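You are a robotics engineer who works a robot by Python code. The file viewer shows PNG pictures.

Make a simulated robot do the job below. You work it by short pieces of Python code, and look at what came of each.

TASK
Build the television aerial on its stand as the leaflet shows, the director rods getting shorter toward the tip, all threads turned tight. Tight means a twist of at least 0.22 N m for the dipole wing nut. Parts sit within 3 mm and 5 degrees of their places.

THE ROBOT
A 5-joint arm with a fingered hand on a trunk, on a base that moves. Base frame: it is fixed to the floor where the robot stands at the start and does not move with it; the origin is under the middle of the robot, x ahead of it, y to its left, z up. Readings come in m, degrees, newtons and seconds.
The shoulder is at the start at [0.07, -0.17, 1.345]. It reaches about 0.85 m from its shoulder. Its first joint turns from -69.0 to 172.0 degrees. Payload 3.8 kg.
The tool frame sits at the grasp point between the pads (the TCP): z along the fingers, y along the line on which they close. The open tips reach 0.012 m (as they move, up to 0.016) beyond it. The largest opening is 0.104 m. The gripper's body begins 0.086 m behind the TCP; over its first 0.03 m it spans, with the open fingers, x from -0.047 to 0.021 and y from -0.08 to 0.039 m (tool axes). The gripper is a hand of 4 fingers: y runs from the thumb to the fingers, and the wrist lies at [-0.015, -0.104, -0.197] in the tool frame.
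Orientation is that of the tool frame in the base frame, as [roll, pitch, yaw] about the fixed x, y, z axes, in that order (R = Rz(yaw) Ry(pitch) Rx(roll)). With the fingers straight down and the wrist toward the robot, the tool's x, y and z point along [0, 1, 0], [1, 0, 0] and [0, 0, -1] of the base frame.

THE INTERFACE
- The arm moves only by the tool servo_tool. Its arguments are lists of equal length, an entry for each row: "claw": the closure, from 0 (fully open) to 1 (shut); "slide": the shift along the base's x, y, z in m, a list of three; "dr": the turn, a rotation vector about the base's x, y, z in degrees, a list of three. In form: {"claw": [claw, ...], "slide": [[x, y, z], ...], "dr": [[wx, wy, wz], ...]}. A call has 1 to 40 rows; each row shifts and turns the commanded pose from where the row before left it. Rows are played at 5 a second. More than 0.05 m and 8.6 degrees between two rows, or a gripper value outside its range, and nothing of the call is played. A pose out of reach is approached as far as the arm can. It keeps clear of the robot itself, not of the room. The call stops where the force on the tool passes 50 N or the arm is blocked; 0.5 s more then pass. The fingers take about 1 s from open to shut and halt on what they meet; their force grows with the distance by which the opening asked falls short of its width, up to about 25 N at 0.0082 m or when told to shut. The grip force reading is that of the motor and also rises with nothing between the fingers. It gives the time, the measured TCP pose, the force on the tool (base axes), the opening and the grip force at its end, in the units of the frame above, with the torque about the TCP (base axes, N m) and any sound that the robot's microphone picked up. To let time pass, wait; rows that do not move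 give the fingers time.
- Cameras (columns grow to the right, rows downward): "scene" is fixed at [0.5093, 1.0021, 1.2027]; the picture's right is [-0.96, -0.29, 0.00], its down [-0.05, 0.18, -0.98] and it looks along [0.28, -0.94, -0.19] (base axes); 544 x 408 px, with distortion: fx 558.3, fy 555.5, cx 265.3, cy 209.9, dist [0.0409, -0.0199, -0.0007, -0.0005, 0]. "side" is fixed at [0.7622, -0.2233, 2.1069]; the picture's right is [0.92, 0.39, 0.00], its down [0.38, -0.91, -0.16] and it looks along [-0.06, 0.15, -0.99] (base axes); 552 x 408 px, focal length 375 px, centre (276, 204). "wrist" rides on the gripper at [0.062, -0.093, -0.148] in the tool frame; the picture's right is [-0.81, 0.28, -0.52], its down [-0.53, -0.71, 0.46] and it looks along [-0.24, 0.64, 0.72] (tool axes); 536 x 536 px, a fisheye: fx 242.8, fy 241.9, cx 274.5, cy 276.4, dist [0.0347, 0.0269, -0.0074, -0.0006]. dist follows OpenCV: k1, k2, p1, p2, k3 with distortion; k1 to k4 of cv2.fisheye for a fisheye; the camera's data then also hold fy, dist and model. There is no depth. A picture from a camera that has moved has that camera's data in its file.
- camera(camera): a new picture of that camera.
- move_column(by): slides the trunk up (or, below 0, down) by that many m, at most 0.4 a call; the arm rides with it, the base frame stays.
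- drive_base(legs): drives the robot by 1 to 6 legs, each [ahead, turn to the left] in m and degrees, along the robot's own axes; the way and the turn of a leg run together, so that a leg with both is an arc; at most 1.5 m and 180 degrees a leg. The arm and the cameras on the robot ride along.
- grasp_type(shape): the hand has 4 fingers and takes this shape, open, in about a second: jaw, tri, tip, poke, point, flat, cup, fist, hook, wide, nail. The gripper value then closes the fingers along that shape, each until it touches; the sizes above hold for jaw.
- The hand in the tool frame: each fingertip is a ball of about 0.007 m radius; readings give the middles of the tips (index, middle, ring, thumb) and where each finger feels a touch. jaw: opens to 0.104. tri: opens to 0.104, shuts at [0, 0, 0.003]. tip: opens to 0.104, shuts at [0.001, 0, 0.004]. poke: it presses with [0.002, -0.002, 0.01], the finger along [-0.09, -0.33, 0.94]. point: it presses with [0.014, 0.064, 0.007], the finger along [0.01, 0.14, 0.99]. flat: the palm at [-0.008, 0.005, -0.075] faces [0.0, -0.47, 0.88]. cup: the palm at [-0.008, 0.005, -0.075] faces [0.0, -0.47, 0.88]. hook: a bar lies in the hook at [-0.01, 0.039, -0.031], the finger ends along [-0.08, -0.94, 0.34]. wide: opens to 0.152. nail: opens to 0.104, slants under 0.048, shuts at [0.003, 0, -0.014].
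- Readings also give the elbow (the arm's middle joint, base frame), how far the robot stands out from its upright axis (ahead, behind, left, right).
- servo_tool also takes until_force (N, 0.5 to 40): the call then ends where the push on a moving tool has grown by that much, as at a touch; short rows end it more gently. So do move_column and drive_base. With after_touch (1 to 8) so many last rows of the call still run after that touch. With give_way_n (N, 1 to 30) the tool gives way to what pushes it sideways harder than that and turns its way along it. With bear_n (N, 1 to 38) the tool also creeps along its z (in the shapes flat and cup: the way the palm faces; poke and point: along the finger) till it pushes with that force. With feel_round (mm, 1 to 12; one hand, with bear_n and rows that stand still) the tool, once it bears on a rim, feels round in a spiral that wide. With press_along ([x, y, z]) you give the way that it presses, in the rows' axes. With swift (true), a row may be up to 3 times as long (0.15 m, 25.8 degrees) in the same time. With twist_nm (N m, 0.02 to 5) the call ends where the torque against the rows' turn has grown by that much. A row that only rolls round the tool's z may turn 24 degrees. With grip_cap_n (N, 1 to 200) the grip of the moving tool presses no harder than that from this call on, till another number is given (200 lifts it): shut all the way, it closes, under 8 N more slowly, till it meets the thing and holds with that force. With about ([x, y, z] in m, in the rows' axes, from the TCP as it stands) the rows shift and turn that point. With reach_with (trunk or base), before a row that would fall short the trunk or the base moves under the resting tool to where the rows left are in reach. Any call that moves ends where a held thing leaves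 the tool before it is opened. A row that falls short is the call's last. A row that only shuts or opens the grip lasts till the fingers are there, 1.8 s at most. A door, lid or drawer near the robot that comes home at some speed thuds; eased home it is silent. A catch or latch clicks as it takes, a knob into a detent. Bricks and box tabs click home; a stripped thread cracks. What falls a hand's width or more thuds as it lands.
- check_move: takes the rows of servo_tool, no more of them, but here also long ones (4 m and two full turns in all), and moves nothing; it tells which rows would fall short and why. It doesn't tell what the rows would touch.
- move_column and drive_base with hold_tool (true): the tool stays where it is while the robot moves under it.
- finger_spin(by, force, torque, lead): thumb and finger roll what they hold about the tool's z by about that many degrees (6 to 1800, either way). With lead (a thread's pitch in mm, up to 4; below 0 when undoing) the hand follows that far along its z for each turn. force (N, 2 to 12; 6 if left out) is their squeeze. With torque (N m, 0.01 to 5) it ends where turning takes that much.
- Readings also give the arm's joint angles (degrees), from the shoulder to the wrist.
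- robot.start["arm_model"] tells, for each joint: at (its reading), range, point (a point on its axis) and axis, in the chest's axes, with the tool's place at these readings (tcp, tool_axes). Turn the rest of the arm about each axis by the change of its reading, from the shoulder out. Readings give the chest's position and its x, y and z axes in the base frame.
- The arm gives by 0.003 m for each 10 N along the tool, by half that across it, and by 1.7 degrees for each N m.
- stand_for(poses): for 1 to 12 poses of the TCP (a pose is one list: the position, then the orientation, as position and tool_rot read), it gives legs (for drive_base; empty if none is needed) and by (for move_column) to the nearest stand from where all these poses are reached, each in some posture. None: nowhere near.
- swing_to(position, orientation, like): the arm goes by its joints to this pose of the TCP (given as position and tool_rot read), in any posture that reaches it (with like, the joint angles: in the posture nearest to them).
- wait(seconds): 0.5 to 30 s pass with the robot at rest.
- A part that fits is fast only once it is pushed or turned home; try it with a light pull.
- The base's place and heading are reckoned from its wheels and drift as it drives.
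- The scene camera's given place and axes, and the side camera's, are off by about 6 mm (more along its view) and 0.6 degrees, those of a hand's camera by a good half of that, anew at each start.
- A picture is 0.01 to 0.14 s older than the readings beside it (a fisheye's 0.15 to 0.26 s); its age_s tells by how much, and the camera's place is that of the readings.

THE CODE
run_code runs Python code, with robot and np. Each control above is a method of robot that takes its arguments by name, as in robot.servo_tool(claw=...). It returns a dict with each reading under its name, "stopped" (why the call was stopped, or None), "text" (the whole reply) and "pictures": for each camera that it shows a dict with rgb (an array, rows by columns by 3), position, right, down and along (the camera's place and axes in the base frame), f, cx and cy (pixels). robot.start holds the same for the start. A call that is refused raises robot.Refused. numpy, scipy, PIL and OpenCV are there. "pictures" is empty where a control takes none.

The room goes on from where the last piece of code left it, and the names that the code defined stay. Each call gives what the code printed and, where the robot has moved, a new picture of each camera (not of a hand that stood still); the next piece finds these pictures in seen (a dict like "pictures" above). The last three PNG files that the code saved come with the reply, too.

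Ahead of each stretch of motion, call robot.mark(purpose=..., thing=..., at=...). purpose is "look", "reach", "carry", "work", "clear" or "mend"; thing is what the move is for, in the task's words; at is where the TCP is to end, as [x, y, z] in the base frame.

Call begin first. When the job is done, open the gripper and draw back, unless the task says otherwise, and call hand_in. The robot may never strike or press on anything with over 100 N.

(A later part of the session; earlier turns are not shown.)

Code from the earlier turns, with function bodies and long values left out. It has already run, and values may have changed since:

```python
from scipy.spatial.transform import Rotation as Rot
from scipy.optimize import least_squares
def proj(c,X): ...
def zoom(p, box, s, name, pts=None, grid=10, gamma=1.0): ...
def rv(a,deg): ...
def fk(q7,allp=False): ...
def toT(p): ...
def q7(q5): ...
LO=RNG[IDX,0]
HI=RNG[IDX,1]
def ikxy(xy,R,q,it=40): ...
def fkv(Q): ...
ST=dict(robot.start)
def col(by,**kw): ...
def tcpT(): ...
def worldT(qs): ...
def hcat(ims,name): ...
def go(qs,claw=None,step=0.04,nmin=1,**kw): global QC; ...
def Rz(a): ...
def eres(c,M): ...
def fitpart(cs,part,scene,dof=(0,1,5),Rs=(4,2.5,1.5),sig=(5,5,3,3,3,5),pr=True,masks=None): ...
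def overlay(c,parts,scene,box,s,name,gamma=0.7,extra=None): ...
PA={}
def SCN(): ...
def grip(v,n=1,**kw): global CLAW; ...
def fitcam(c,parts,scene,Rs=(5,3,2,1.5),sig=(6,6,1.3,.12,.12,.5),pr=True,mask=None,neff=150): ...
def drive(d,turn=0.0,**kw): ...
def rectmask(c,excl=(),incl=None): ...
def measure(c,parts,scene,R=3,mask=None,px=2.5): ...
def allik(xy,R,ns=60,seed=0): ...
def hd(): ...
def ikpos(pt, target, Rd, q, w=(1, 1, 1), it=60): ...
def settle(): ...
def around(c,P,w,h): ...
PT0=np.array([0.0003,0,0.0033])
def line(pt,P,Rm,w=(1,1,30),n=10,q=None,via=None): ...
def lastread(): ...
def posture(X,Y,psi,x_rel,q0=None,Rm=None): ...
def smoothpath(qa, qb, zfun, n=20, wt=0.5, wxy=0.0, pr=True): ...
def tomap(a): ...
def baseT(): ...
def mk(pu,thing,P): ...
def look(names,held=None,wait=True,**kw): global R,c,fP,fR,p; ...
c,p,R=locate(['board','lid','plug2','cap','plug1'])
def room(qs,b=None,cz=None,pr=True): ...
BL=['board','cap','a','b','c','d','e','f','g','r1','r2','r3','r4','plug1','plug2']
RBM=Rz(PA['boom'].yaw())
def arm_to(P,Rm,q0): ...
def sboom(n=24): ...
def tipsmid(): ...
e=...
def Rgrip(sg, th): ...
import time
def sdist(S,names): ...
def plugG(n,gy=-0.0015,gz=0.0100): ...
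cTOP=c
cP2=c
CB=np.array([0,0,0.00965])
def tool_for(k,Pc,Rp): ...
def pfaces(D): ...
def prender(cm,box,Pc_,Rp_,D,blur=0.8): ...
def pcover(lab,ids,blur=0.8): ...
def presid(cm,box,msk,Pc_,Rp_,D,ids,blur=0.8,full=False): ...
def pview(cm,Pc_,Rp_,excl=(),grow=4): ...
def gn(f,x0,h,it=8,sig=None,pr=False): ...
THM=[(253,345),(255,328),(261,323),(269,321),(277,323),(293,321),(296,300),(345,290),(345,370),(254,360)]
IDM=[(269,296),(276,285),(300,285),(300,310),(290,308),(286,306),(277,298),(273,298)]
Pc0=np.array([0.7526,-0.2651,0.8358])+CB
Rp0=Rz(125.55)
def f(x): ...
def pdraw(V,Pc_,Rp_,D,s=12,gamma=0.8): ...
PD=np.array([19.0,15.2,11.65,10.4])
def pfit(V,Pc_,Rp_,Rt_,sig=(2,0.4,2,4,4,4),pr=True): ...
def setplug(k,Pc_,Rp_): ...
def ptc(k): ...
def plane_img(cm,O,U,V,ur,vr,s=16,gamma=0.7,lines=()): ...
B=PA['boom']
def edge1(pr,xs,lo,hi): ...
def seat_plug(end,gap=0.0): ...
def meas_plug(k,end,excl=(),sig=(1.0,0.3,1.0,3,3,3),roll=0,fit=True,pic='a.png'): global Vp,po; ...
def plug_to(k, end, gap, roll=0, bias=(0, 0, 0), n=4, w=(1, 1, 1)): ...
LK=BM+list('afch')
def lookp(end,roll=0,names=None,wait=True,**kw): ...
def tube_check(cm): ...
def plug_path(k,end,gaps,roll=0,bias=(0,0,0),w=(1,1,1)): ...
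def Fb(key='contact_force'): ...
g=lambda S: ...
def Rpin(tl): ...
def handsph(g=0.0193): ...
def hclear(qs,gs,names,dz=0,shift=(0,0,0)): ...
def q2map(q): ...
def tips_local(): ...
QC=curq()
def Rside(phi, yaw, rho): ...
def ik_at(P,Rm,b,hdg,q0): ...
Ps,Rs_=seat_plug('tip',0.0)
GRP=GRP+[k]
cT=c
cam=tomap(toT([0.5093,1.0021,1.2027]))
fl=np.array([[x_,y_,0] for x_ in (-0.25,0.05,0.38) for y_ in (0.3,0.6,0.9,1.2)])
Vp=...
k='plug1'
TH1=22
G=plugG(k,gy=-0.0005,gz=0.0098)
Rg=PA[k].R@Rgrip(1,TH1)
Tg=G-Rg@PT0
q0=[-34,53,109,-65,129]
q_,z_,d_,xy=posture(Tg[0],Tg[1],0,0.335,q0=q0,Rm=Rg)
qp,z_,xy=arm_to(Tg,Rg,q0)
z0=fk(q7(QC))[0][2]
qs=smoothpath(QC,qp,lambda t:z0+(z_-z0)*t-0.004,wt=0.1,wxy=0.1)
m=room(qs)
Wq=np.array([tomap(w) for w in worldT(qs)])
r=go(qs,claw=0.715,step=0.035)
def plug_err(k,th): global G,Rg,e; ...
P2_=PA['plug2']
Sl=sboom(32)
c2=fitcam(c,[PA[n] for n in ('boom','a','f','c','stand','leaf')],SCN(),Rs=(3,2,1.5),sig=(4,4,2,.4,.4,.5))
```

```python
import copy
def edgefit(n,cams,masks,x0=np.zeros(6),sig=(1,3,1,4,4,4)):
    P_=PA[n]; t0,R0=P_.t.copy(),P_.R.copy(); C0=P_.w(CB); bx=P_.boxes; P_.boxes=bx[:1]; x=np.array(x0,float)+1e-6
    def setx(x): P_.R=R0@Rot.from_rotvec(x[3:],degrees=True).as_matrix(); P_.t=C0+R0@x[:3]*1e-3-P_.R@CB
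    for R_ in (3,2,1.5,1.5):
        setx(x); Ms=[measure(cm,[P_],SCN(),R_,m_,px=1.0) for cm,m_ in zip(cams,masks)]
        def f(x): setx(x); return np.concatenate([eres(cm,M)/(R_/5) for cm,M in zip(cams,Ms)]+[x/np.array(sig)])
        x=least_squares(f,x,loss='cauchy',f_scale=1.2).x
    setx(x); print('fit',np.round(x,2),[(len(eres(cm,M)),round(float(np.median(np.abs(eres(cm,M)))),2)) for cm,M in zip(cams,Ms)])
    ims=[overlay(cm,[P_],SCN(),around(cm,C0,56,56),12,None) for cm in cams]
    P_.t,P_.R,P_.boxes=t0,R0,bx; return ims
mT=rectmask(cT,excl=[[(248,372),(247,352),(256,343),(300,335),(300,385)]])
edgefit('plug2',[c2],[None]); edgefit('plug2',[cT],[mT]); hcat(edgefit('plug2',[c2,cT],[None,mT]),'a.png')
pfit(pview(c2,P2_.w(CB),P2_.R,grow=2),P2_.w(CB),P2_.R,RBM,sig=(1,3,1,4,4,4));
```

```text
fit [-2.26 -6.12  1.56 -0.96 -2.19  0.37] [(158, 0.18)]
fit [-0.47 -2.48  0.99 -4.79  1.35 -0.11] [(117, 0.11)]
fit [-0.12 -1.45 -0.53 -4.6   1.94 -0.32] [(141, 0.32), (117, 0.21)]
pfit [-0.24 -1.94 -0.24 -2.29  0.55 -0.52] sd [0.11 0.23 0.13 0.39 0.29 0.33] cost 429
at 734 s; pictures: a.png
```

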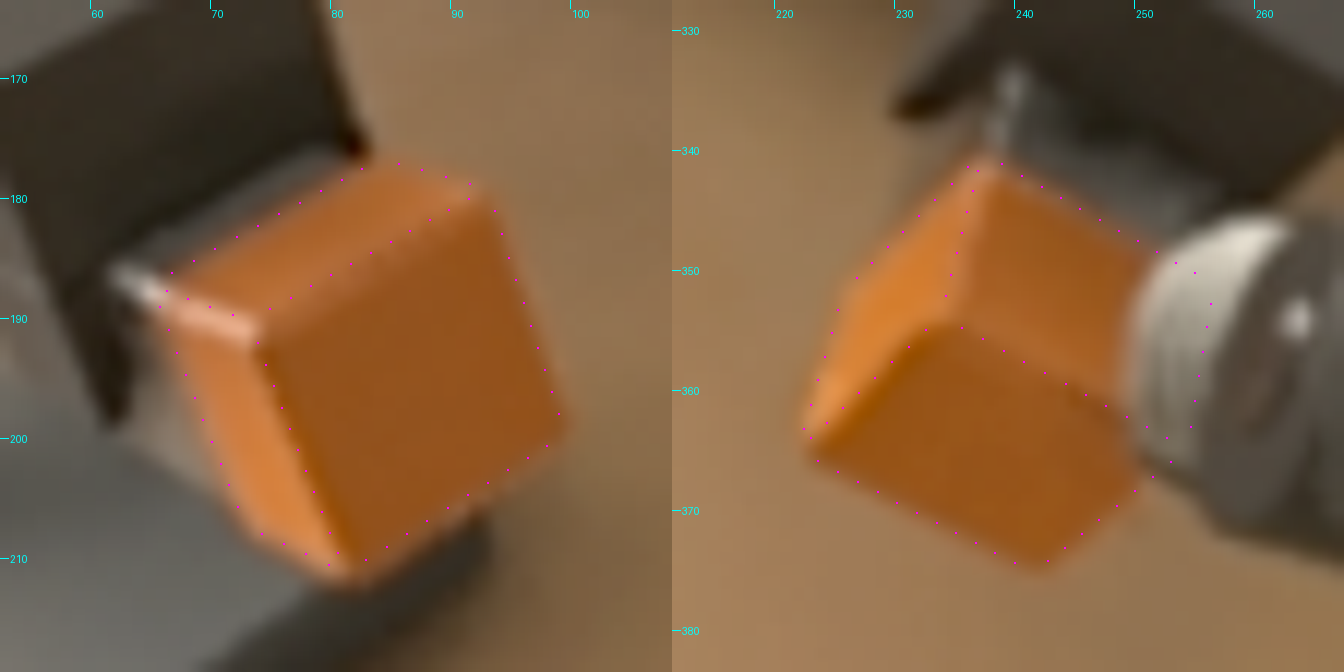

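```python
def mkplug(Cc,Rr,W,L,stem=True):
    T=copy.copy(PA['plug2']); T.name='tmp'; T.R=Rr; T.t=Cc; T.inhand=None
    T.boxes=[np.array([-W/2,W/2,-L/2,L/2,-W/2,W/2])*1e-3]+([np.array([-5.9,5.9,L/2,L/2+10.3,-5.9,5.9])*1e-3] if stem else []); return T
def edge_pts(cm,T,oth,R_,m_):
    M=measure(cm,[T],oth+[T],R_,m_,px=1.0); return M
m1=rectmask(cP2,excl=[[(250,350),(256,335),(264,331),(270,331),(300,328),(300,360)]])
oth=[q for q in SCN() if q is not P2_]
res=[]
for W_,L_ in ((19.2,15),(19.5,14.5),(20,14.5),(20,14),(19.5,14),(20,15),(19,14)):
    row=[]
    for cams,masks,C0,R0,stem,sig in (([cP2],[m1],Pc0,Rp0,True,(2,2,1,4,4,4)),([cT],[mT],P2_.w(CB),P2_.R,False,(1,3,1,4,4,4)),([c2],[None],P2_.w(CB),P2_.R,False,(1,3,1,4,4,4))):
        T=mkplug(C0,R0,W_,L_,stem); x=np.zeros(6)+1e-6
        def setx(x): T.R=R0@Rot.from_rotvec(x[3:],degrees=True).as_matrix(); T.t=C0+R0@x[:3]*1e-3
        for R_ in (3,2,1.5,1.5):
            setx(x); Ms=[measure(cm,[T],oth+[T],R_,m_,px=1.0) for cm,m_ in zip(cams,masks)]
            def f(x): setx(x); return np.concatenate([eres(cm,M)/(R_/5) for cm,M in zip(cams,Ms)]+[x/np.array(sig)])
            x=least_squares(f,x,loss='cauchy',f_scale=1.2).x
        setx(x); e_=np.concatenate([eres(cm,M) for cm,M in zip(cams,Ms)]); row.append('%s e%.2f'%(np.round(x,1),np.mean(np.minimum(np.abs(e_),1))))
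    print(W_,L_,' | '.join(row))
```

```text
19.2 15 [ 0.8 -1.5 -2.6  2.   3.1 -1.1] e0.43 | [-0.5 -2.5  1.  -4.8  1.4 -0.1] e0.24 | [-2.3 -6.1  1.6 -1.  -2.2  0.4] e0.25
19.5 14.5 [ 1.3 -1.7 -3.7  2.7  4.  -1. ] e0.44 | [-0.4 -3.1  1.8 -3.3  3.9  0.2] e0.27 | [-1.5 -4.4  0.6  0.8 -2.7  1.2] e0.24
20 14.5 [-0.2  0.2  0.9 -0.1 -0.   2.6] e0.41 | [ 0.3 -2.1  0.4 -2.6  3.7  0.4] e0.27 | [ 0.2 -0.6 -1.5  1.7 -2.9  1.6] e0.24
20 14 [-1.1  1.   2.3  0.6 -0.2  2.3] e0.42 | [-0.7 -4.6  3.6 -1.9  3.3  0.5] e0.29 | [-0.2 -1.7 -1.   2.2 -3.   2.1] e0.24
19.5 14 [-1.8  1.5  3.2  0.9 -0.   1.8] e0.40 | [-1.4 -5.5  4.9 -2.5  3.7  0.4] e0.28 | [-1.9 -5.4  1.1  1.9 -2.9  1.7] e0.24
20 15 [ 0.6 -0.5 -0.3 -0.5 -0.1  2.7] e0.40 | [ 0.8 -0.4 -1.8 -3.7  1.3  0.1] e0.26 | [ 0.5  0.2 -1.9  0.4 -2.5  1. ] e0.24
19 14 [-0.3 -0.2 -0.3 -0.8  1.9 -1.7] e0.47 | [-2.2 -6.8  6.7 -3.   3.9  0.3] e0.27 | [-3.6 -9.4  3.3  1.4 -2.8  1.4] e0.24
at 734 s; pictures: none, as the robot has not moved
```

```python
THO=[(251,350),(252,338),(260,331),(277,331),(293,328),(296,300),(345,290),(345,372),(256,366)]
def look_plug():
    look(['board'],sig=(6,6,1,.2,.2,.5),wait=False); mo=rectmask(c,excl=[THO])
    fitpart([c],PA[k],SCN(),sig=(3,3,1,1,1,2),Rs=(3,2,1.5),masks=[mo]); plug_err(k,TH1)
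look_plug()
qs=line(PT0,G+[0,0,e[2]-0.002],Rg,w=(1,1,1),n=3); go(qs,nmin=2)
col(-(e[2]-0.002-0.016)); settle(); look_plug()
overlay(c,[PA[k],PA['board']],SCN(),around(c,PA[k].w([0,0.0,0.015]),90,90),10,'a.png')
```

```text
score 0.95 d [ 17.62 -22.51  -1.03  -0.41  -0.2   -4.88] TCP map [719.1  59.2 885.6] psi 3.68 tilt [-1.27 21.35]
fit [0.14 0.05 0.02] plug1 t=[718.   57.1 835.8] rpy=[0.  0.  3.4] n 40 / 40 med 0.09 in 0.93
err in plug axes [ 1.3  4.  37. ] rot [-0.6 -0.1  0.3] tipsmid [ 0.2 -0.1  3.4] z off 5.7
gives max [0.5 0.3 0.2] last [ 0.5 -0.3  0.2] q [-34.  54. 109. -64. 130.]
t 735.4 stop: None | T [0.7022 0.0748 0.8776] rot [-179.4, -22.2, 82.6] F [0.1, 0.6, 0.2] tq [0.0, 0.01, -0.02] gap 0.0285 gf 0.1
joints off plan [ 0.4782 -0.517  -0.3358 -0.2812 -0.4688]
t 736.3 stop: None | T [0.7035 0.0744 0.8578] rot [-179.5, -22.2, 82.7] F [0.2, -0.3, -0.2] tq [-0.04, 0.0, 0.02] gap 0.0285 gf 0.1
score 0.96 d [ 16.75 -22.9   -1.82  -0.24   0.01  -4.73] TCP map [717.   54.2 865.3] psi 3.28 tilt [-1.85 21.82]
fit [ 0.3  -0.03  1.31] plug1 t=[718.3  57.  835.8] rpy=[0.   0.   4.72] n 81 / 83 med 0.34 in 0.74
err in plug axes [-1.5 -0.7 16.8] rot [-0.1  0.7 -1.4] tipsmid [ 0.2 -0.1  3.4] z off 7.7
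at 737 s; pictures: scene, wrist, side, a.png
```

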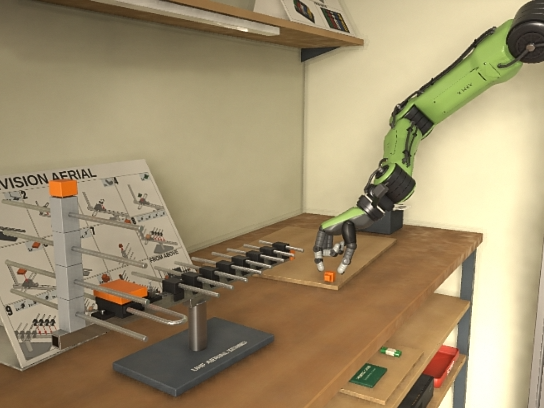

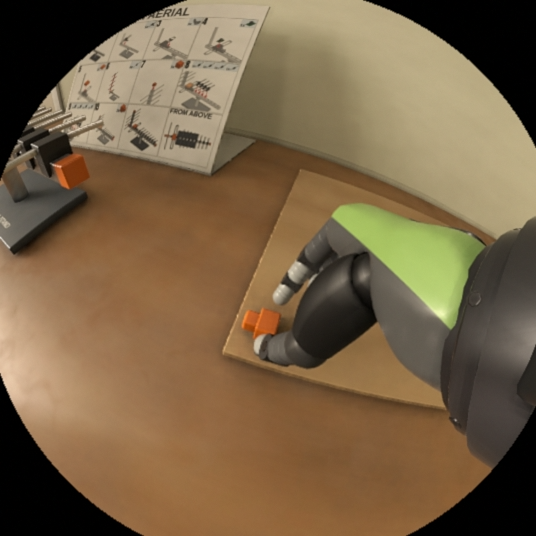

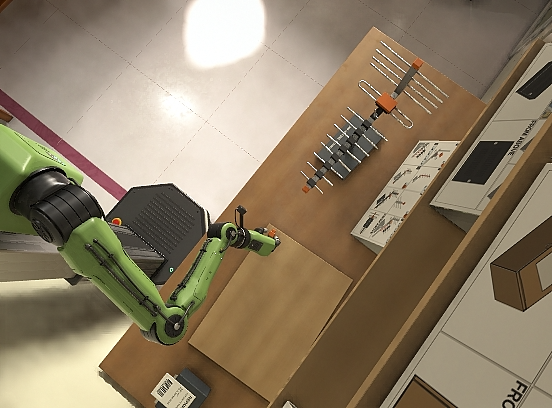

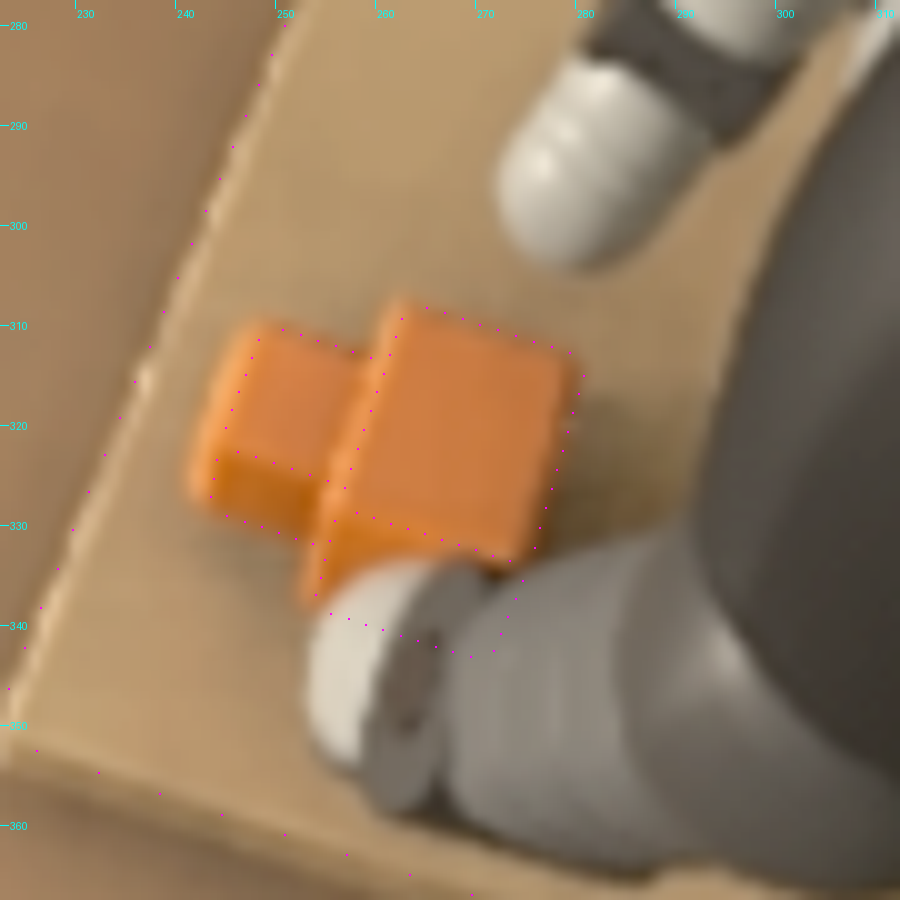

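```python
cP1=c; Vq=pview(c,PA[k].w(CB),PA[k].R,excl=[THO,[(268,280),(268,306),(292,308),(300,280)]]); Pq,Rq_=PA[k].w(CB),PA[k].R.copy()
f=lambda x:presid(c,Vq['box'],Vq['m'],Pq+Rq_@np.array([x[4],x[5],0])*1e-3,Rz(x[6])@Rq_,x[:4],Vq['ids'])
x,sd,cost=gn(f,np.r_[PD,0,1,0],np.r_[[0.3]*4,0.25,0.25,1],sig=np.r_[[1]*4,2,2,3]); print(np.round(x,2),np.round(sd,2),cost)
PA[k].t=Pq+Rq_@np.array([x[4],x[5],0])*1e-3-CB; PA[k].R=Rz(x[6])@Rq_; plug_err(k,TH1)
Sl=sboom(32); tp=p+np.array(ST['fingertips'])[[0,3]]@R.T
circ=np.vstack([proj(Sl,t_+0.007*(np.outer(np.cos(np.linspace(0,6.28,24)),Sl['right'])+np.outer(np.sin(np.linspace(0,6.28,24)),Sl['down']))) for t_ in tp])
hcat([pdraw(Vq,PA[k].w(CB),PA[k].R,x[:4]),overlay(Sl,[PA[k]],SCN(),around(Sl,PA[k].w([0,0,0.018]),42,36),21,None,extra=circ)],'a.png')
```

```text
[19.23 15.65 11.87 10.61 -0.38  1.12 -1.08] [0.13 0.09 0.09 0.09 0.09 0.05 0.29] 341.7242993940222
err in plug axes [-1.  -1.9 16.8] rot [-0.1  0.7 -0.4] tipsmid [ 0.2 -0.1  3.4] z off 7.7
at 737 s; pictures: a.png
```

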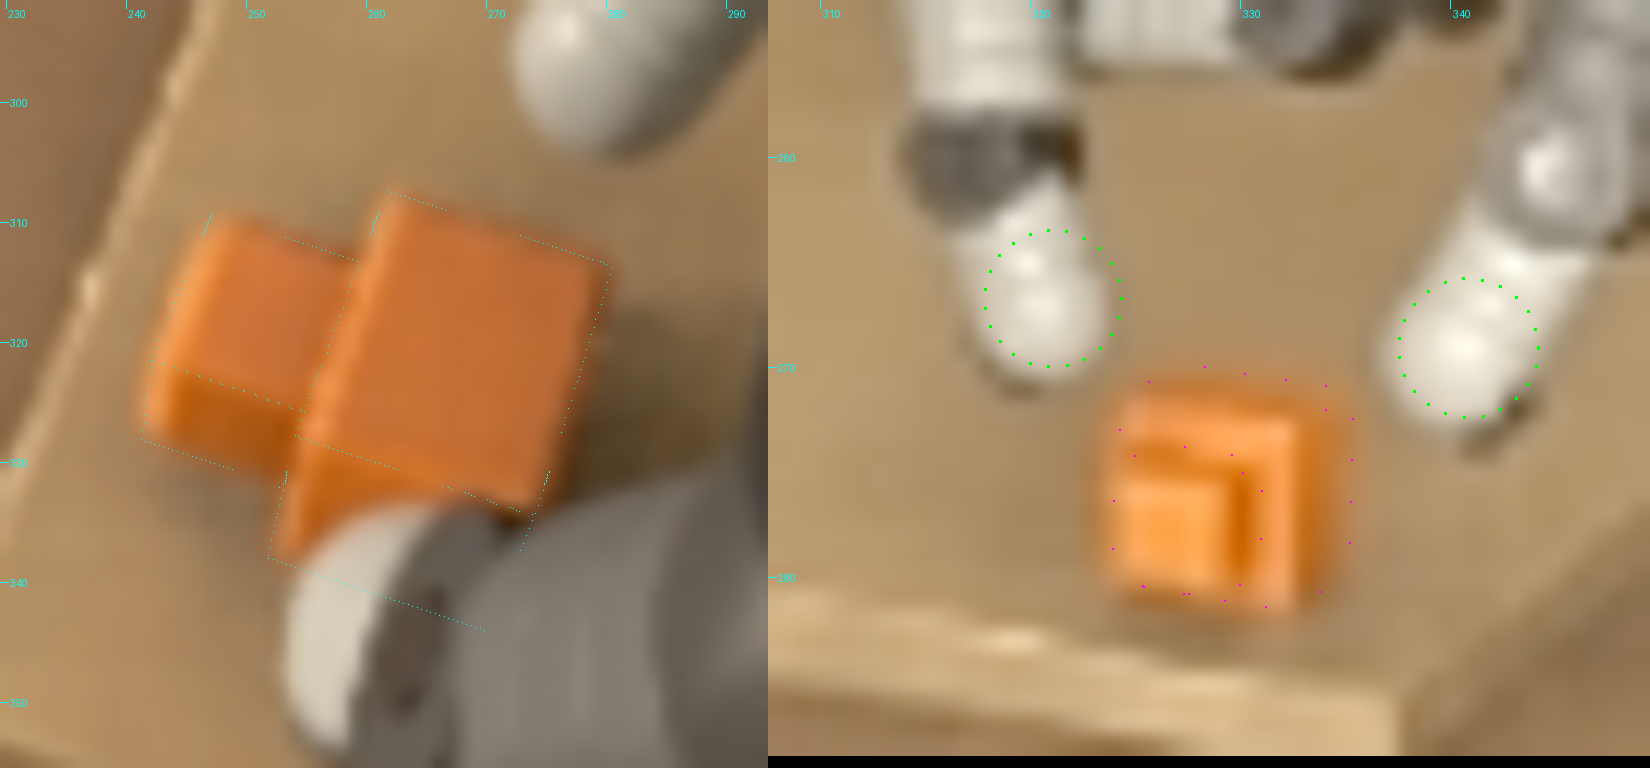

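```python
PD=np.array([19.2,15.5,11.8,10.55])
for n in ('plug1','plug2'): PA[n].boxes=[np.array(b)*1e-3 for b in ([-9.65,9.65,-7.75,7.75,0.0,19.3],[-5.9,5.9,7.75,18.3,3.75,15.55])]
r=col(-0.0165,until_force=3); print(r['stopped'])
grip(0.92,2,grip_cap_n=10); lastread(); assert 0.012<ST['finger_gap']<0.02
look(['board'],sig=(6,6,1,.2,.2,.5)); print('z off',(p[2]-tcpT()[2])*1000)
Vq=pview(c,PA[k].w(CB),PA[k].R,excl=[THM,IDM]); Pq,Rq_=pfit(Vq,PA[k].w(CB),PA[k].R,PA[k].R,sig=(2,2,0.5,1,1,3)); setplug(k,Pq,Rq_); print('centre in tool',np.round(ptc(k)*1000,2))
Sl=sboom(32); tp=p+np.array(ST['fingertips'])[[0,3]]@R.T
circ=np.vstack([proj(Sl,t_+0.007*(np.outer(np.cos(np.linspace(0,6.28,24)),Sl['right'])+np.outer(np.sin(np.linspace(0,6.28,24)),Sl['down']))) for t_ in tp])
hcat([pdraw(Vq,PA[k].w(CB),PA[k].R,PD),overlay(Sl,[PA[k]],SCN(),around(Sl,PA[k].w([0,0,0.012]),42,36),21,None,extra=circ)],'a.png')
```

```text
t 738.4 stop: None | T [0.703  0.074  0.8424] rot [-179.5, -22.2, 82.7] F [1.0, -0.2, 0.4] tq [-0.02, 0.0, -0.03] gap 0.0285 gf 0.1
None
t 739.9 stop: None | T [0.703  0.0741 0.8422] rot [-179.5, -22.2, 82.7] F [0.2, -1.3, -0.4] tq [-0.02, 0.0, -0.01] gap 0.0153 gf 10.2
tips [[0.0003, 0.0136, 0.0043], [-0.0078, -0.0025, -0.054], [-0.0255, -0.0074, -0.0615], [0.0003, -0.0152, 0.0036]] touch [[0.0005, 0.0094, 0.0037], None, None, [-0.0003, -0.0093, 0.003]]
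F [ 0.  -0.2  0.4] tips [[0.0003, 0.0136, 0.0043], [-0.0078, -0.0025, -0.054], [-0.0255, -0.0074, -0.0615], [0.0003, -0.0152, 0.0036]] touch [[0.0005, 0.0094, 0.0037], None, None, [-0.0003, -0.0093, 0.003]] gap 0.0153 gf 10.2 []
score 0.96 d [ 17.64 -21.91  -0.77  -0.14  -0.14  -4.82] TCP map [718.   54.3 847.8] psi 3.24 tilt [-1.61 21.84]
z off 5.5226462045774305
pfit [-0.22  0.57  0.19  0.33 -0.85  0.46] sd [0.18 0.06 0.27 0.43 0.6  0.32] cost 455
centre in tool [ 3.27 -0.19  3.67]
at 740 s; pictures: scene, wrist, side, a.png
```

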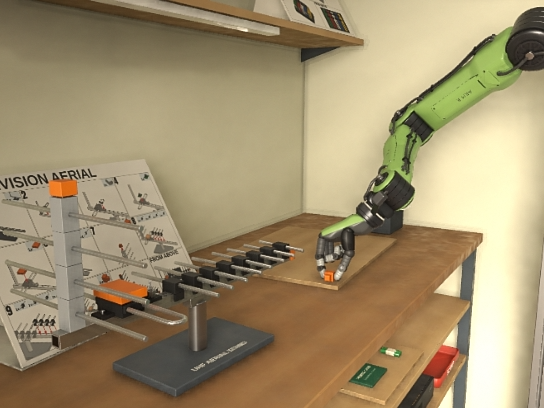

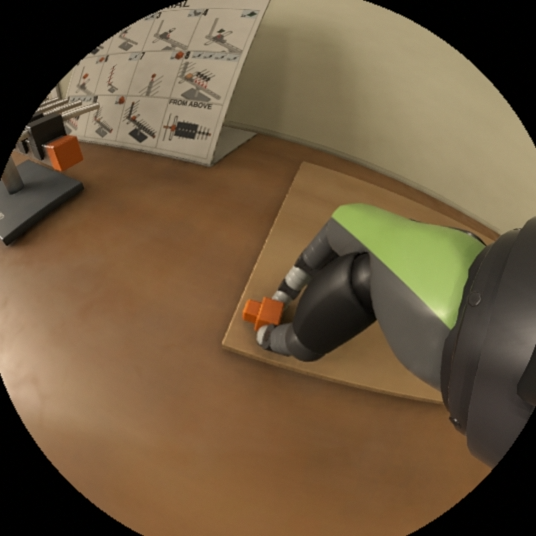

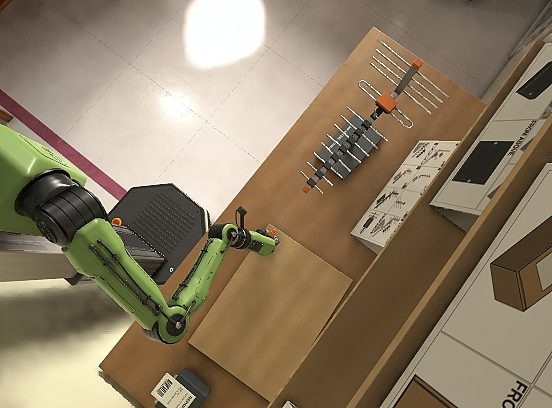

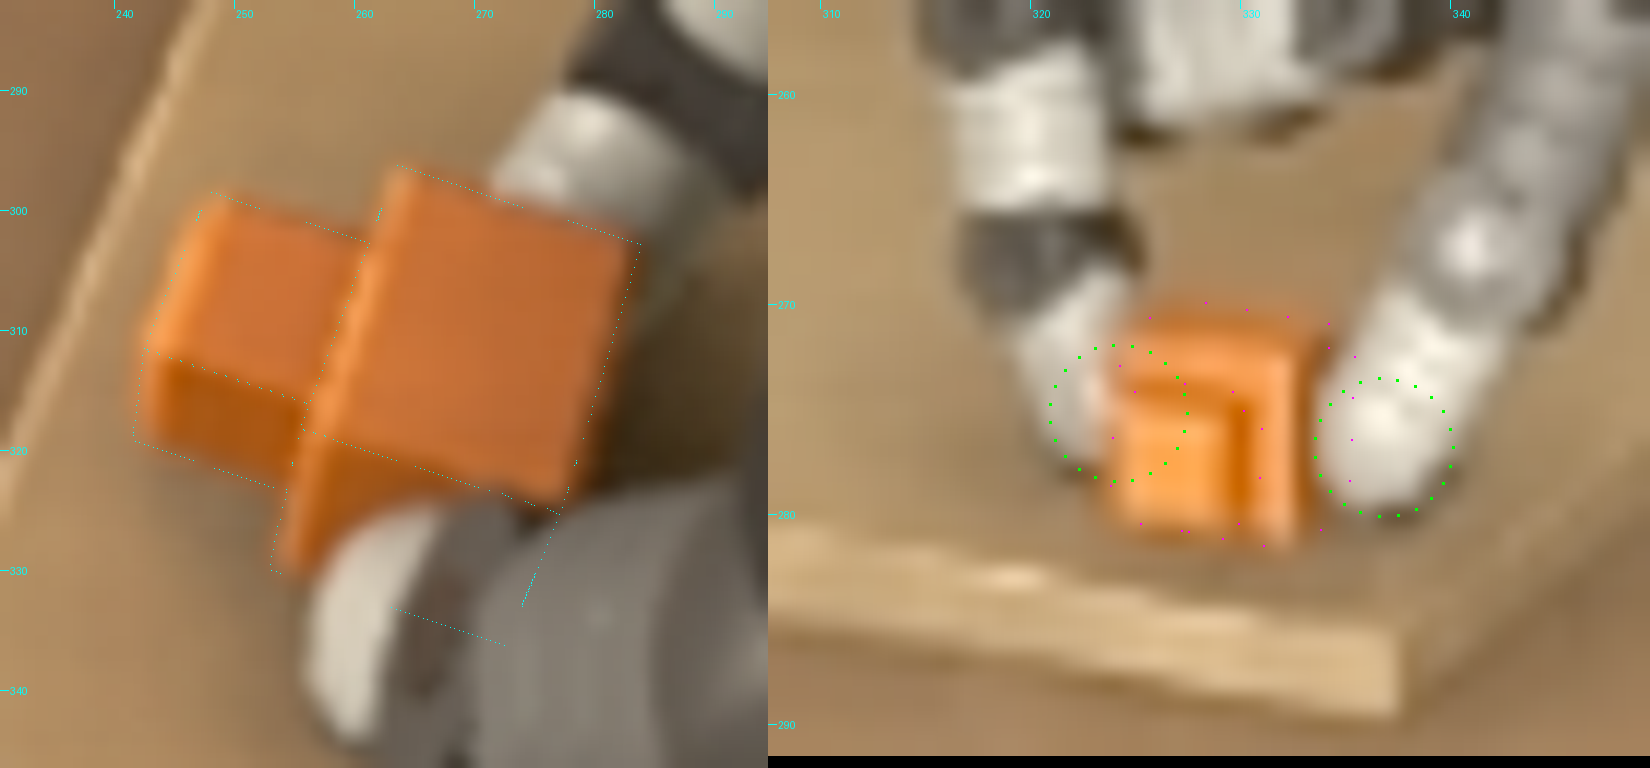

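```python
Pc,Rp=seat_plug('rear',0.005); RpR=Rp@rv([0,1,0],90)
Ti,Rm=tool_for(k,Pc,RpR); print(np.round(Rm,2))
for bY in (0.62,0.66,0.70,0.74):
    b_=np.array([0.229,bY]); print(bY,'ins',ik_at(Ti,Rm,b_,hd(),[-52,46,110,-96,-34]))
    for tl in (-30,-35,-40):
        Go=B.w([0,0.079,-0.003]); xy=(Rz(-hd())@(Go-np.r_[b_,0]))[:2]
        print('     o',tl,[(np.round(q_).astype(int).tolist(),round(Go[2]-z_-0.005,3)) for q_,z_ in allik(xy,Rz(-hd())@Rpin(tl),ns=8)])
for tl in (-30,-35,-40):
    Ro=Rpin(tl); S=handsph(0.024); S[:,:3]=S[:,:3]@Ro.T; S[:,:3]+=B.w([0,0.062,0.007])-S[1,:3]
    print(tl,'index at',np.round(B.l(S[0,:3])*1000,1),sdist(S[2:],['r1','r2','r3','r4','cap']))
```

```text
[[-0.44  0.02  0.9 ]
 [-0.9   0.01 -0.44]
 [-0.02 -1.    0.02]]
0.62 ins ok [ -37   47  114 -109  -45] cz 1.349
     o -30 []
     o -35 []
     o -40 []
0.66 ins ok [ -45   48  115 -105  -39] cz 1.361
     o -30 []
     o -35 []
     o -40 []
0.7 ins ok [ -52   49  116 -101  -33] cz 1.365
     o -30 []
     o -35 []
     o -40 []
0.74 ins ok [-61  51 117 -97 -27] cz 1.362
     o -30 []
     o -35 []
     o -40 []
-30 index at [ -0.7  94.4 -12.9] {'r1': (3.3, 1), 'r2': (8.9, 5), 'r3': (16.1, 10), 'r4': (5.6, 18), 'cap': (6.3, 18)}
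-35 index at [ -0.7  92.6 -15.6] {'r1': (4.2, 1), 'r2': (11.4, 3), 'r3': (22.0, 10), 'r4': (17.9, 18), 'cap': (19.2, 18)}
-40 index at [ -0.7  90.5 -18.2] {'r1': (5.1, 1), 'r2': (13.4, 3), 'r3': (27.9, 10), 'r4': (30.0, 18), 'cap': (32.0, 18)}
at 740 s; pictures: none, as the robot has not moved
```

```python
Go=B.w([0,0.079,-0.003])
for hdg,ys in ((90,(-0.53,)),(97,(-0.62,-0.68))):
  for y_ in ys:
    for tl in (-33,):
      for x_ in np.arange(-0.3,0.71,0.1):
        o=allik([x_,y_],Rz(-hdg)@Rpin(tl),ns=8)
        q_,z_=ikxy([x_,y_],Rz(-hdg)@Rpin(tl),np.array([-75,70,70,60,40.]),it=80)
        print(hdg,y_,tl,'x %.1f'%x_,[(np.round(q_).astype(int).tolist(),round(Go[2]-z_-0.005,3)) for q_,z_ in o],'|',None if q_ is None else (np.round((q_+180)%360-180),round(Go[2]-z_-0.005,3)))
```

```text
90 -0.53 -33 x -0.3 [] | (array([-86.,  46.,  54.,  35.,  50.]), np.float64(1.428))
90 -0.53 -33 x -0.2 [] | (array([-86.,  54.,  70.,  20.,  59.]), np.float64(1.463))
90 -0.53 -33 x -0.1 [] | (array([-86.,  65.,  81.,   9.,  70.]), np.float64(1.475))
90 -0.53 -33 x 0.0 [] | (array([-86.,  79.,  87.,   3.,  83.]), np.float64(1.474))
90 -0.53 -33 x 0.1 [] | (array([-86.,  94.,  88.,   1.,  99.]), np.float64(1.468))
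90 -0.53 -33 x 0.2 [] | (array([-86., 109.,  84.,   6., 113.]), np.float64(1.458))
90 -0.53 -33 x 0.3 [] | (array([-86., 121.,  75.,  15., 126.]), np.float64(1.438))
90 -0.53 -33 x 0.4 [] | (array([-86., 131.,  61.,  29., 136.]), np.float64(1.4))
90 -0.53 -33 x 0.5 [] | (array([-86., 139.,  39.,  50., 144.]), np.float64(1.316))
90 -0.53 -33 x 0.6 [] | None
90 -0.53 -33 x 0.7 [] | None
97 -0.62 -33 x -0.3 [] | (array([-85.,  52.,  32.,  57.,  63.]), np.float64(1.342))
97 -0.62 -33 x -0.2 [] | (array([-86.,  60.,  51.,  38.,  71.]), np.float64(1.408))
97 -0.62 -33 x -0.1 [] | (array([-86.,  70.,  62.,  28.,  81.]), np.float64(1.435))
97 -0.62 -33 x 0.0 [] | (array([-86.,  81.,  68.,  22.,  93.]), np.float64(1.443))
97 -0.62 -33 x 0.1 [] | (array([-86.,  93.,  69.,  20., 105.]), np.float64(1.439))
97 -0.62 -33 x 0.2 [] | (array([-86., 105.,  65.,  24., 117.]), np.float64(1.423))
97 -0.62 -33 x 0.3 [] | (array([-86., 116.,  56.,  33., 128.]), np.float64(1.391))
97 -0.62 -33 x 0.4 [] | (array([-87., 126.,  39.,  50., 137.]), np.float64(1.325))
97 -0.62 -33 x 0.5 [] | None
97 -0.62 -33 x 0.6 [] | None
97 -0.62 -33 x 0.7 [] | None
97 -0.68 -33 x -0.3 [] | None
97 -0.68 -33 x -0.2 [] | (array([-86.,  63.,  33.,  56.,  75.]), np.float64(1.339))
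97 -0.68 -33 x -0.1 [] | (array([-86.,  72.,  47.,  43.,  84.]), np.float64(1.386))
97 -0.68 -33 x 0.0 [] | (array([-86.,  82.,  53.,  36.,  94.]), np.float64(1.401))
97 -0.68 -33 x 0.1 [] | (array([-86.,  93.,  54.,  35., 105.]), np.float64(1.397))
97 -0.68 -33 x 0.2 [] | (array([-86., 104.,  50.,  39., 115.]), np.float64(1.376))
97 -0.68 -33 x 0.3 [] | (array([-86., 114.,  39.,  50., 125.]), np.float64(1.327))
97 -0.68 -33 x 0.4 [] | None
97 -0.68 -33 x 0.5 [] | None
97 -0.68 -33 x 0.6 [] | None
97 -0.68 -33 x 0.7 [] | None
at 740 s; pictures: none, as the robot has not moved
```

```python
def Rpress(dx,beta,dy=31,dz=-19):
    y=np.array([dx,dy,dz],float); y/=np.linalg.norm(y); z=np.array([0,0,-1.]); z-=y*(y@z); z/=np.linalg.norm(z); xx=np.cross(y,z)
    z2=z*np.cos(np.radians(beta))-xx*np.sin(np.radians(beta)); return RBM@np.c_[np.cross(y,z2),y,z2]
for dx in (0,6,12):
  for beta in (20,35,50,65,80):
    Ro=Rpress(dx,beta); S=handsph(0.024); S[:,:3]=S[:,:3]@Ro.T; sh=B.w([-dx/2000,0.062,0.007])-S[1,:3]; S[:,:3]+=sh
    cl=sdist(S[2:],['r1','r2','r3','r4','cap']); s=''
    for bY in (0.68,0.8,0.9):
        xy=(Rz(-hd())@(sh-np.array([0.229,bY,0])))[:2]
        s+=' %s'%[(np.round(q_).astype(int).tolist(),float(round(sh[2]-z_-0.005,2))) for q_,z_ in allik(xy,Rz(-hd())@Ro,ns=6) if sh[2]-z_>0.9]
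    print(dx,beta,'z',np.round(Ro[:,2],2),min(cl.values()),s)
```

```text
0 20 z [ 0.3  -0.52 -0.8 ] (-8.9, 19)  [] [] []
0 35 z [ 0.54 -0.47 -0.7 ] (-10.8, 19)  [] [] []
0 50 z [ 0.74 -0.39 -0.55] (-1.1, 18)  [] [] []
0 65 z [ 0.89 -0.29 -0.36] (-19.4, 18)  [] [] []
0 80 z [ 0.97 -0.17 -0.15] (-30.6, 18)  [] [] []
6 20 z [ 0.2  -0.56 -0.81] (3.6, 1)  [] [] []
6 35 z [ 0.44 -0.56 -0.7 ] (3.4, 1)  [([-45, 40, 83, -42, 24], 1.57)] [] []
6 50 z [ 0.65 -0.52 -0.55] (2.8, 1)  [] [] []
6 65 z [ 0.82 -0.45 -0.36] (2.1, 1)  [] [] []
6 80 z [ 0.93 -0.35 -0.15] (-7.3, 18)  [] [] []
12 20 z [ 0.11 -0.57 -0.82] (3.8, 1)  [] [] []
12 35 z [ 0.34 -0.61 -0.71] (4.1, 1)  [([-36, 35, 71, -41, 25], 1.61)] [] []
12 50 z [ 0.55 -0.62 -0.56] (4.3, 1)  [] [] []
12 65 z [ 0.73 -0.58 -0.37] (4.4, 1)  [] [] []
12 80 z [ 0.85 -0.5  -0.15] (4.1, 1)  [] [] []
at 740 s; pictures: none, as the robot has not moved
```

```python
rng=np.random.default_rng(1); Qs=LO+5+(HI-LO-10)*rng.random((1500000,5)); Pq_,Rq_=fkv(Qs)
def cands(el,tol,az_list,Ptarget,ptool,names,gopen,skip=2,maxn=4000,minclear=2):
    y=Rq_[:,:,1]; m=np.abs(np.degrees(np.arcsin(y[:,2]))-el)<tol; out=[]
    for az in az_list:
        hdg=(az-4.42-np.degrees(np.arctan2(y[m,1],y[m,0]))+180)%360-180; Rh=Rot.from_euler('z',hdg[:,None],degrees=True).as_matrix()
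        pt=Pq_[m]+Rq_[m]@ptool; b=Ptarget(az)-np.einsum('nij,nj->ni',Rh,pt); Rm_=Rh@Rq_[m]
        ok=((b[:,0]<0.229)|(b[:,1]>1.3))&(b[:,2]<1.46)&(b[:,2]>1.0)&(Rm_[:,2,2]<0.3)
        for i in np.where(ok)[0][:maxn]:
            S=handsph(gopen); S[:,:3]=(S[:,:3]-ptool)@Rm_[i].T+Ptarget(az); cl=min(v[0] for v in sdist(S[skip:],names).values())
            if cl>minclear: out.append((az,hdg[i],b[i],Qs[m][i],cl,Rm_[i]))
    return out
t0=time.time()
U=cands(-31.5,2.5,(84,78,72),lambda az:B.w([-(90-az)/3000,0.062,0.007]),np.array([0,-0.019,0.003]),['r1','r2','r3','r4','cap'],0.024,maxn=1500)
print(len(U),time.time()-t0)
U.sort(key=lambda o:abs(o[1]-90))
for o in U[:25]: print(o[0],'hd %.0f'%o[1],np.round(o[2],2),np.round(o[3]).astype(int),o[4],'z',np.round(o[5][:,2],2))
print(np.histogram([o[1] for o in U],bins=np.arange(-180,181,20)))
```

```text
2105 31.741296529769897
72 hd 90 [-0.2   0.46  1.17] [ 14  70  29 -24 -44] 2.1 z [ 0.93 -0.37  0.02]
78 hd 90 [-0.13  0.85  1.03] [ 103  104   27  -78 -119] 2.9 z [ 0.57 -0.56 -0.59]
78 hd 90 [0.02 0.26 1.15] [ 48  51  54 -82 -48] 2.9 z [ 0.67 -0.52 -0.53]
78 hd 90 [0.08 0.37 1.39] [  1  48  72 -68 -18] 2.8 z [ 0.75 -0.5  -0.43]
72 hd 90 [0.11 0.35 1.11] [ -4  73 110 -98 -24] 3.3 z [ 0.92 -0.38 -0.01]
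78 hd 90 [-0.05  0.4   1.13] [ 81  64  14 -77 -62] 3.5 z [ 0.33 -0.56 -0.76]
78 hd 90 [-0.08  0.98  1.06] [ 122  114   44  -84 -142] 2.9 z [ 0.68 -0.52 -0.52]
72 hd 90 [0.18 0.25 1.46] [ 43  33  21 -58 -15] 3.8 z [ 0.29 -0.58 -0.76]
78 hd 90 [-0.15  0.85  1.27] [-53  66   8  27  28] 2.9 z [ 0.76 -0.5  -0.4 ]
78 hd 90 [0.05 1.08 1.08] [ 125  126   59 -102 -149] 3.3 z [ 0.57 -0.57 -0.59]
72 hd 90 [-0.11  0.99  1.12] [ 120  117   27  -65 -139] 4.3 z [ 0.64 -0.59 -0.49]
78 hd 90 [-0.21  0.79  1.08] [ 122  102   11  -44 -145] 2.4 z [ 0.85 -0.44 -0.28]
78 hd 90 [-0.05  1.01  1.32] [ 134  127   17  -52 -157] 3.2 z [ 0.63 -0.55 -0.55]
78 hd 90 [0.02 0.28 1.26] [ 63  49  14 -64 -45] 3.4 z [ 0.44 -0.56 -0.7 ]
78 hd 90 [-0.    0.91  1.13] [  94  111   11  -93 -100] 4.0 z [-0.   -0.57 -0.82]
72 hd 91 [-0.1   0.41  1.3 ] [ 36  57  18 -37 -43] 4.1 z [ 0.74 -0.55 -0.38]
72 hd 89 [-0.2   0.79  1.22] [-58  74  16  13  32] 4.1 z [ 0.81 -0.52 -0.26]
72 hd 91 [-0.01  1.03  1.01] [ 117  119   56  -97 -137] 4.3 z [ 0.58 -0.61 -0.54]
72 hd 91 [-0.19  0.6   1.06] [ 85  83   9 -50 -92] 4.0 z [ 0.69 -0.56 -0.46]
78 hd 91 [0.14 0.42 1.38] [-15  52  94 -80  -7] 2.8 z [ 0.78 -0.5  -0.39]
78 hd 91 [-0.04  0.39  1.35] [  6  55  51 -48 -28] 2.5 z [ 0.84 -0.45 -0.29]
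78 hd 91 [0.14 0.58 1.44] [-52  63  99 -62  32] 2.7 z [ 0.71 -0.5  -0.49]
78 hd 91 [-0.09  0.75  1.44] [-23  54  11   8  -1] 2.8 z [ 0.79 -0.49 -0.38]
78 hd 89 [-0.03  0.3   1.19] [ 32  55  56 -68 -49] 2.6 z [ 0.83 -0.46 -0.32]
72 hd 89 [0.06 1.09 1.38] [ 141  137   29  -58 -160] 4.3 z [ 0.51 -0.62 -0.6 ]
(array([  1,   0,   0,   2,  19,  50,  69,  92, 222, 311, 340, 256, 257,
       213, 169,  71,  29,   4]), array([-180, -160, -140, -120, -100,  -80,  -60,  -40,  -20,    0,   20,
         40,   60,   80,  100,  120,  140,  160,  180]))
at 740 s; pictures: none, as the robot has not moved
```

```python
def armS(q,b_,hdg,cz):
    p_,R_,pts,_=fk(q7(q),allp=True); out=[]
    for a_,c_,r0,r1 in ((1,2,0.07,0.062),(2,3,0.062,0.055),(3,4,0.055,0.045)):
        for t in np.linspace(0,1,8): out.append(np.r_[pts[a_]+(pts[c_]-pts[a_])*t,r0+(r1-r0)*t])
    out=np.array(out); out[:,:3]=out[:,:3]@Rz(hdg).T+np.array([b_[0],b_[1],cz+0.005]); return out
RN=['r1','r2','r3','r4','cap','dip']
def ik2(P,Rm,b_,hdg,q0):
    xy=(Rz(-hdg)@(P-np.r_[b_,0]))[:2]; o=[(q_,P[2]-z_-0.005) for q_,z_ in allik(xy,Rz(-hdg)@Rm,ns=6) if P[2]-z_>0.95 and q_[0]<60]
    return [(np.round(q_).astype(int).tolist(),float(round(cz,3)),min(v[0] for v in sdist(armS(q_,b_,hdg,cz),RN).values())) for q_,cz in o]
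b0=baseT()
for hdg in (94,96,98):
  for bY in (0.48,0.56,0.64):
    b_=np.array([b0[0]-(bY-b0[1])*np.tan(np.radians(hdg-90)),bY]); print('hd',hdg,np.round(b_,3),'ins',ik2(Ti,Rm,b_,hdg,None))
    for dx,beta in ((7,55),(7,65),(10,65)):
        Ro=Rpress(dx,beta); sh=B.w([-dx/2000,0.062,0.007])-Ro@[0,-0.019,0.003]; print('       u',dx,beta,ik2(sh,Ro,b_,hdg,None))
```

```text
hd 94 [0.176 0.48 ] ins [([-14, 47, 92, -106, -59], 1.346, -16.8)]
       u 7 55 [([-29, 50, 92, -71, 11], 1.454, -8.7)]
       u 7 65 [([-39, 62, 107, -82, 17], 1.373, -16.5)]
       u 10 65 [([-34, 58, 105, -85, 16], 1.378, -13.5)]
hd 94 [0.171 0.56 ] ins [([-26, 45, 90, -96, -50], 1.403, -8.3)]
       u 7 55 [([-48, 58, 99, -67, 28], 1.449, -3.2)]
       u 7 65 [([-63, 75, 112, -78, 43], 1.375, -9.0)]
       u 10 65 [([-54, 66, 109, -80, 35], 1.388, -6.6)]
hd 94 [0.165 0.64 ] ins [([-38, 45, 90, -87, -42], 1.43, 9.0)]
       u 7 55 []
       u 7 65 []
       u 10 65 []
hd 96 [0.15 0.48] ins [([-14, 46, 81, -96, -58], 1.384, -3.3)]
       u 7 55 [([-28, 49, 82, -63, 12], 1.479, -3.4)]
       u 7 65 [([-41, 61, 99, -75, 20], 1.396, -11.2)]
       u 10 65 [([-35, 58, 96, -78, 18], 1.403, -8.1)]
hd 96 [0.141 0.56 ] ins [([-25, 44, 78, -86, -50], 1.434, 11.3)]
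       u 7 55 [([-47, 56, 89, -59, 28], 1.469, -3.2)]
       u 7 65 [([-65, 75, 105, -71, 46], 1.39, -6.2)]
       u 10 65 [([-55, 65, 101, -73, 36], 1.407, -1.5)]
hd 96 [0.133 0.64 ] ins [([-35, 44, 78, -78, -43], 1.458, 28.7)]
       u 7 55 []
       u 7 65 []
       u 10 65 []
hd 98 [0.123 0.48 ] ins [([-12, 45, 69, -87, -58], 1.414, 14.3)]
       u 7 55 [([-26, 48, 71, -54, 11], 1.502, -3.2)]
       u 7 65 [([-41, 61, 91, -68, 21], 1.414, -6.2)]
       u 10 65 [([-35, 57, 87, -70, 19], 1.424, -2.8)]
hd 98 [0.112 0.56 ] ins [([-22, 44, 66, -77, -51], 1.459, 31.4)]
       u 7 55 [([-44, 54, 79, -51, 26], 1.489, -3.2)]
       u 7 65 []
       u 10 65 [([-55, 64, 92, -66, 37], 1.422, 3.4)]
hd 98 [0.101 0.64 ] ins [([-31, 43, 64, -68, -45], 1.481, 48.1)]
       u 7 55 []
       u 7 65 []
       u 10 65 []
at 740 s; pictures: none, as the robot has not moved
```

```python
HD=98.0; b0=baseT(); bF=np.array([b0[0]-0.007-(0.575-b0[1]-0.1)*np.tan(np.radians(HD-90)),0.575]); print(b0,hd(),bF)
xy=(Rz(-HD)@(Ti-np.r_[bF,0]))[:2]; qI,zI=ikxy(xy,Rz(-HD)@Rm,np.array([-22,44,66,-77,-51.]),it=80); czI=Ti[2]-zI-0.005; print(np.round(qI,1),xy,czI)
pI,RI=fk(q7(qI)); cI=pI+RI@ptc(k); ax=RI@PA[k].inhand[1][:,1]
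for g_ in (-0.005,0.01,0.025):
    q_,e_=ikpos(ptc(k),cI-ax*g_,RI,qI,(1,1,1)); print(g_,np.round(q_,1),np.round(PA[k].inhand[1].T@e_,2))
qC,e_=ikpos(np.zeros(3),np.array([0.17,-0.45,zI+0.03]),RI,qI,(1,1,1)); print('carry',np.round(qC,1),np.round(e_,1))
up=czI-ST['chest position'][2]; print('up',up)
z0=fk(q7(QC))[0][2]; zc=fk(q7(qC))[0][2]
qs=smoothpath(QC,qC,lambda t:min(z0,zc)-0.01,wt=0.0,wxy=0.15); room(qs,cz=czI)
print(hclear(qs,[0.02]*len(qs),['a','boom','plug2'],dz=up))
# clearance while driving
worst={}
for s_ in np.linspace(0,1,40):
    b_=b0[:2]+(bF-b0[:2])*s_; hh=90+8*min(1,s_*8.5); pC,RC=fk(q7(qC)); S=handsph(0.02); S=np.vstack([S,np.r_[ptc(k),0.022]]); S[:,:3]=(pC+S[:,:3]@RC.T)@Rz(hh).T+np.r_[b_,czI+0.005]
    S=np.vstack([S,armS(qC,b_,hh,czI)])
    for n,v in sdist(S,RN+list('aehd')+['plug2']).items(): worst[n]=min(worst.get(n,(999,)),v)
print(worst,'lowest',(S[:,2]-S[:,3]).min())
```

```text
[ 0.2288 -0.2707  1.3293] 89.93862119987887 [0.117 0.575]
[-24.2  43.3  67.3 -76.5 -49.2] [ 0.0612 -0.654 ] 1.462753332194338
-0.005 [-25.1  43.4  67.8 -76.4 -48.6] [-0.04  0.14  0.03]
0.01 [-22.3  43.2  66.1 -76.6 -50.4] [ 0.08 -0.32 -0.06]
0.025 [-19.5  43.1  64.3 -76.6 -52.3] [ 0.2  -0.87 -0.2 ]
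carry [ -16.    29.7   98.6 -110.8  -50.9] [-13.3   5.4  -3.4]
up 0.13345333219433808
z [-0.486 -0.489 -0.49  -0.492 -0.493 -0.494 -0.494 -0.495 -0.495 -0.496
 -0.496 -0.497 -0.497 -0.498 -0.498 -0.499 -0.499 -0.5   -0.5   -0.501
 -0.503]
x [0.33 0.32 0.31 0.3  0.3  0.29 0.28 0.27 0.26 0.26 0.25 0.24 0.23 0.22
 0.22 0.21 0.2  0.19 0.18 0.18 0.17]
y [-0.49 -0.49 -0.49 -0.48 -0.48 -0.48 -0.48 -0.48 -0.47 -0.47 -0.47 -0.47
 -0.47 -0.46 -0.46 -0.46 -0.46 -0.46 -0.45 -0.45 -0.45]
lean [22. 16. 11.  6.  6. 10. 16. 22. 27. 33. 39. 44. 49. 54. 59. 63. 67. 71.
 74. 76. 78.]
room {'shelf': 0.2, 'leaf': 0.284, 'wall': 0.272, 'back': 0.392}
{'a': (184.1, 0, 0), 'boom': (179.5, 0, 0), 'plug2': (164.4, 0, 0), 'table': (83.7, 20)}
{'r1': (47.0, 22), 'r2': (56.5, 22), 'r3': (81.8, 1), 'r4': (111.9, 3), 'cap': (209.7, 22), 'dip': (48.9, 22), 'a': (8.7, 22), 'e': (61.4, 22), 'h': (30.3, 22), 'd': (38.0, 22), 'plug2': (72.7, 22)} lowest 0.9194068168661997
at 740 s; pictures: none, as the robot has not moved
```

```python
qC=np.array([-17,30,104,-104,-51.]); pC,RC=fk(q7(qC)); print(np.round(pC,3),np.round(RC[:,2],2))
worst={}
for s_ in np.linspace(0,1,40):
    b_=b0[:2]+(bF-b0[:2])*s_; hh=90+8*min(1,s_*8.5); S=handsph(0.02); S=np.vstack([S,np.r_[ptc(k),0.022]]); S[:,:3]=(pC+S[:,:3]@RC.T)@Rz(hh).T+np.r_[b_,czI+0.005]
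    S=np.vstack([S,armS(qC,b_,hh,czI)])
    for n,v in sdist(S,RN+list('aehd')+['plug2']).items(): worst[n]=min(worst.get(n,(999,)),v)
print(worst,(S[:,2]-S[:,3]).min()); assert min(v[0] for v in worst.values())>8 and (S[:,2]-S[:,3]).min()>0.89
mk('carry','boom end plug',seat_plug('rear')[0]); BL.remove(k)
col(up); qs=smoothpath(QC,qC,lambda t:min(z0,pC[2])-0.01,wt=0.0,wxy=0.15,pr=False)
r=go(qs,step=0.035); assert r['stopped'] is None
look(['board','leaf','boom','stand','a','f','plug2'],held=k); lastread(); print(baseT(),hd()); cM=c
overlay(c,[PA[n] for n in ['board','leaf','boom','stand','a','f','plug2',k]],SCN(),(0,0,536,536),2,'a.png')
```

```text
[ 0.207 -0.445 -0.503] [-0.5  -0.8  -0.33]
{'r1': (51.9, 22), 'r2': (61.2, 22), 'r3': (86.2, 1), 'r4': (115.2, 3), 'cap': (214.7, 22), 'dip': (53.8, 22), 'a': (13.6, 22), 'e': (66.2, 22), 'h': (35.5, 22), 'd': (42.5, 22), 'plug2': (77.2, 22)} 0.9229307598539743
t 742.5 stop: None | T [0.703  0.0754 0.9754] rot [-179.6, -22.3, 82.8] F [0.7, 0.3, 0.5] tq [0.02, 0.03, 0.01] gap 0.0154 gf 9.7
t 747.9 stop: None | T [ 0.6689 -0.0487  0.9583] rot [-109.2, 4.5, -133.4] F [-0.4, -0.3, -0.2] tq [-0.02, 0.01, -0.01] gap 0.0154 gf 9.5
score 0.78 d [ 12.67 -27.2    0.88  -0.08  -0.15  -4.76] TCP map [673.  -74.  962.5] psi 133.32 tilt [ 53.84 -29.6 ]
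F [0.2 0.1 0.1] tips [[0.0003, 0.0136, 0.0043], [-0.0076, -0.0022, -0.0588], [-0.0249, -0.0056, -0.0655], [0.0003, -0.0152, 0.0036]] touch [[0.0004, 0.0098, 0.0043], None, None, [0.0005, -0.0097, 0.0032]] gap 0.0154 gf 9.7 []
[ 0.2253 -0.2772  1.4598] 89.40897033882041
at 748 s; pictures: scene, wrist, side, a.png
```

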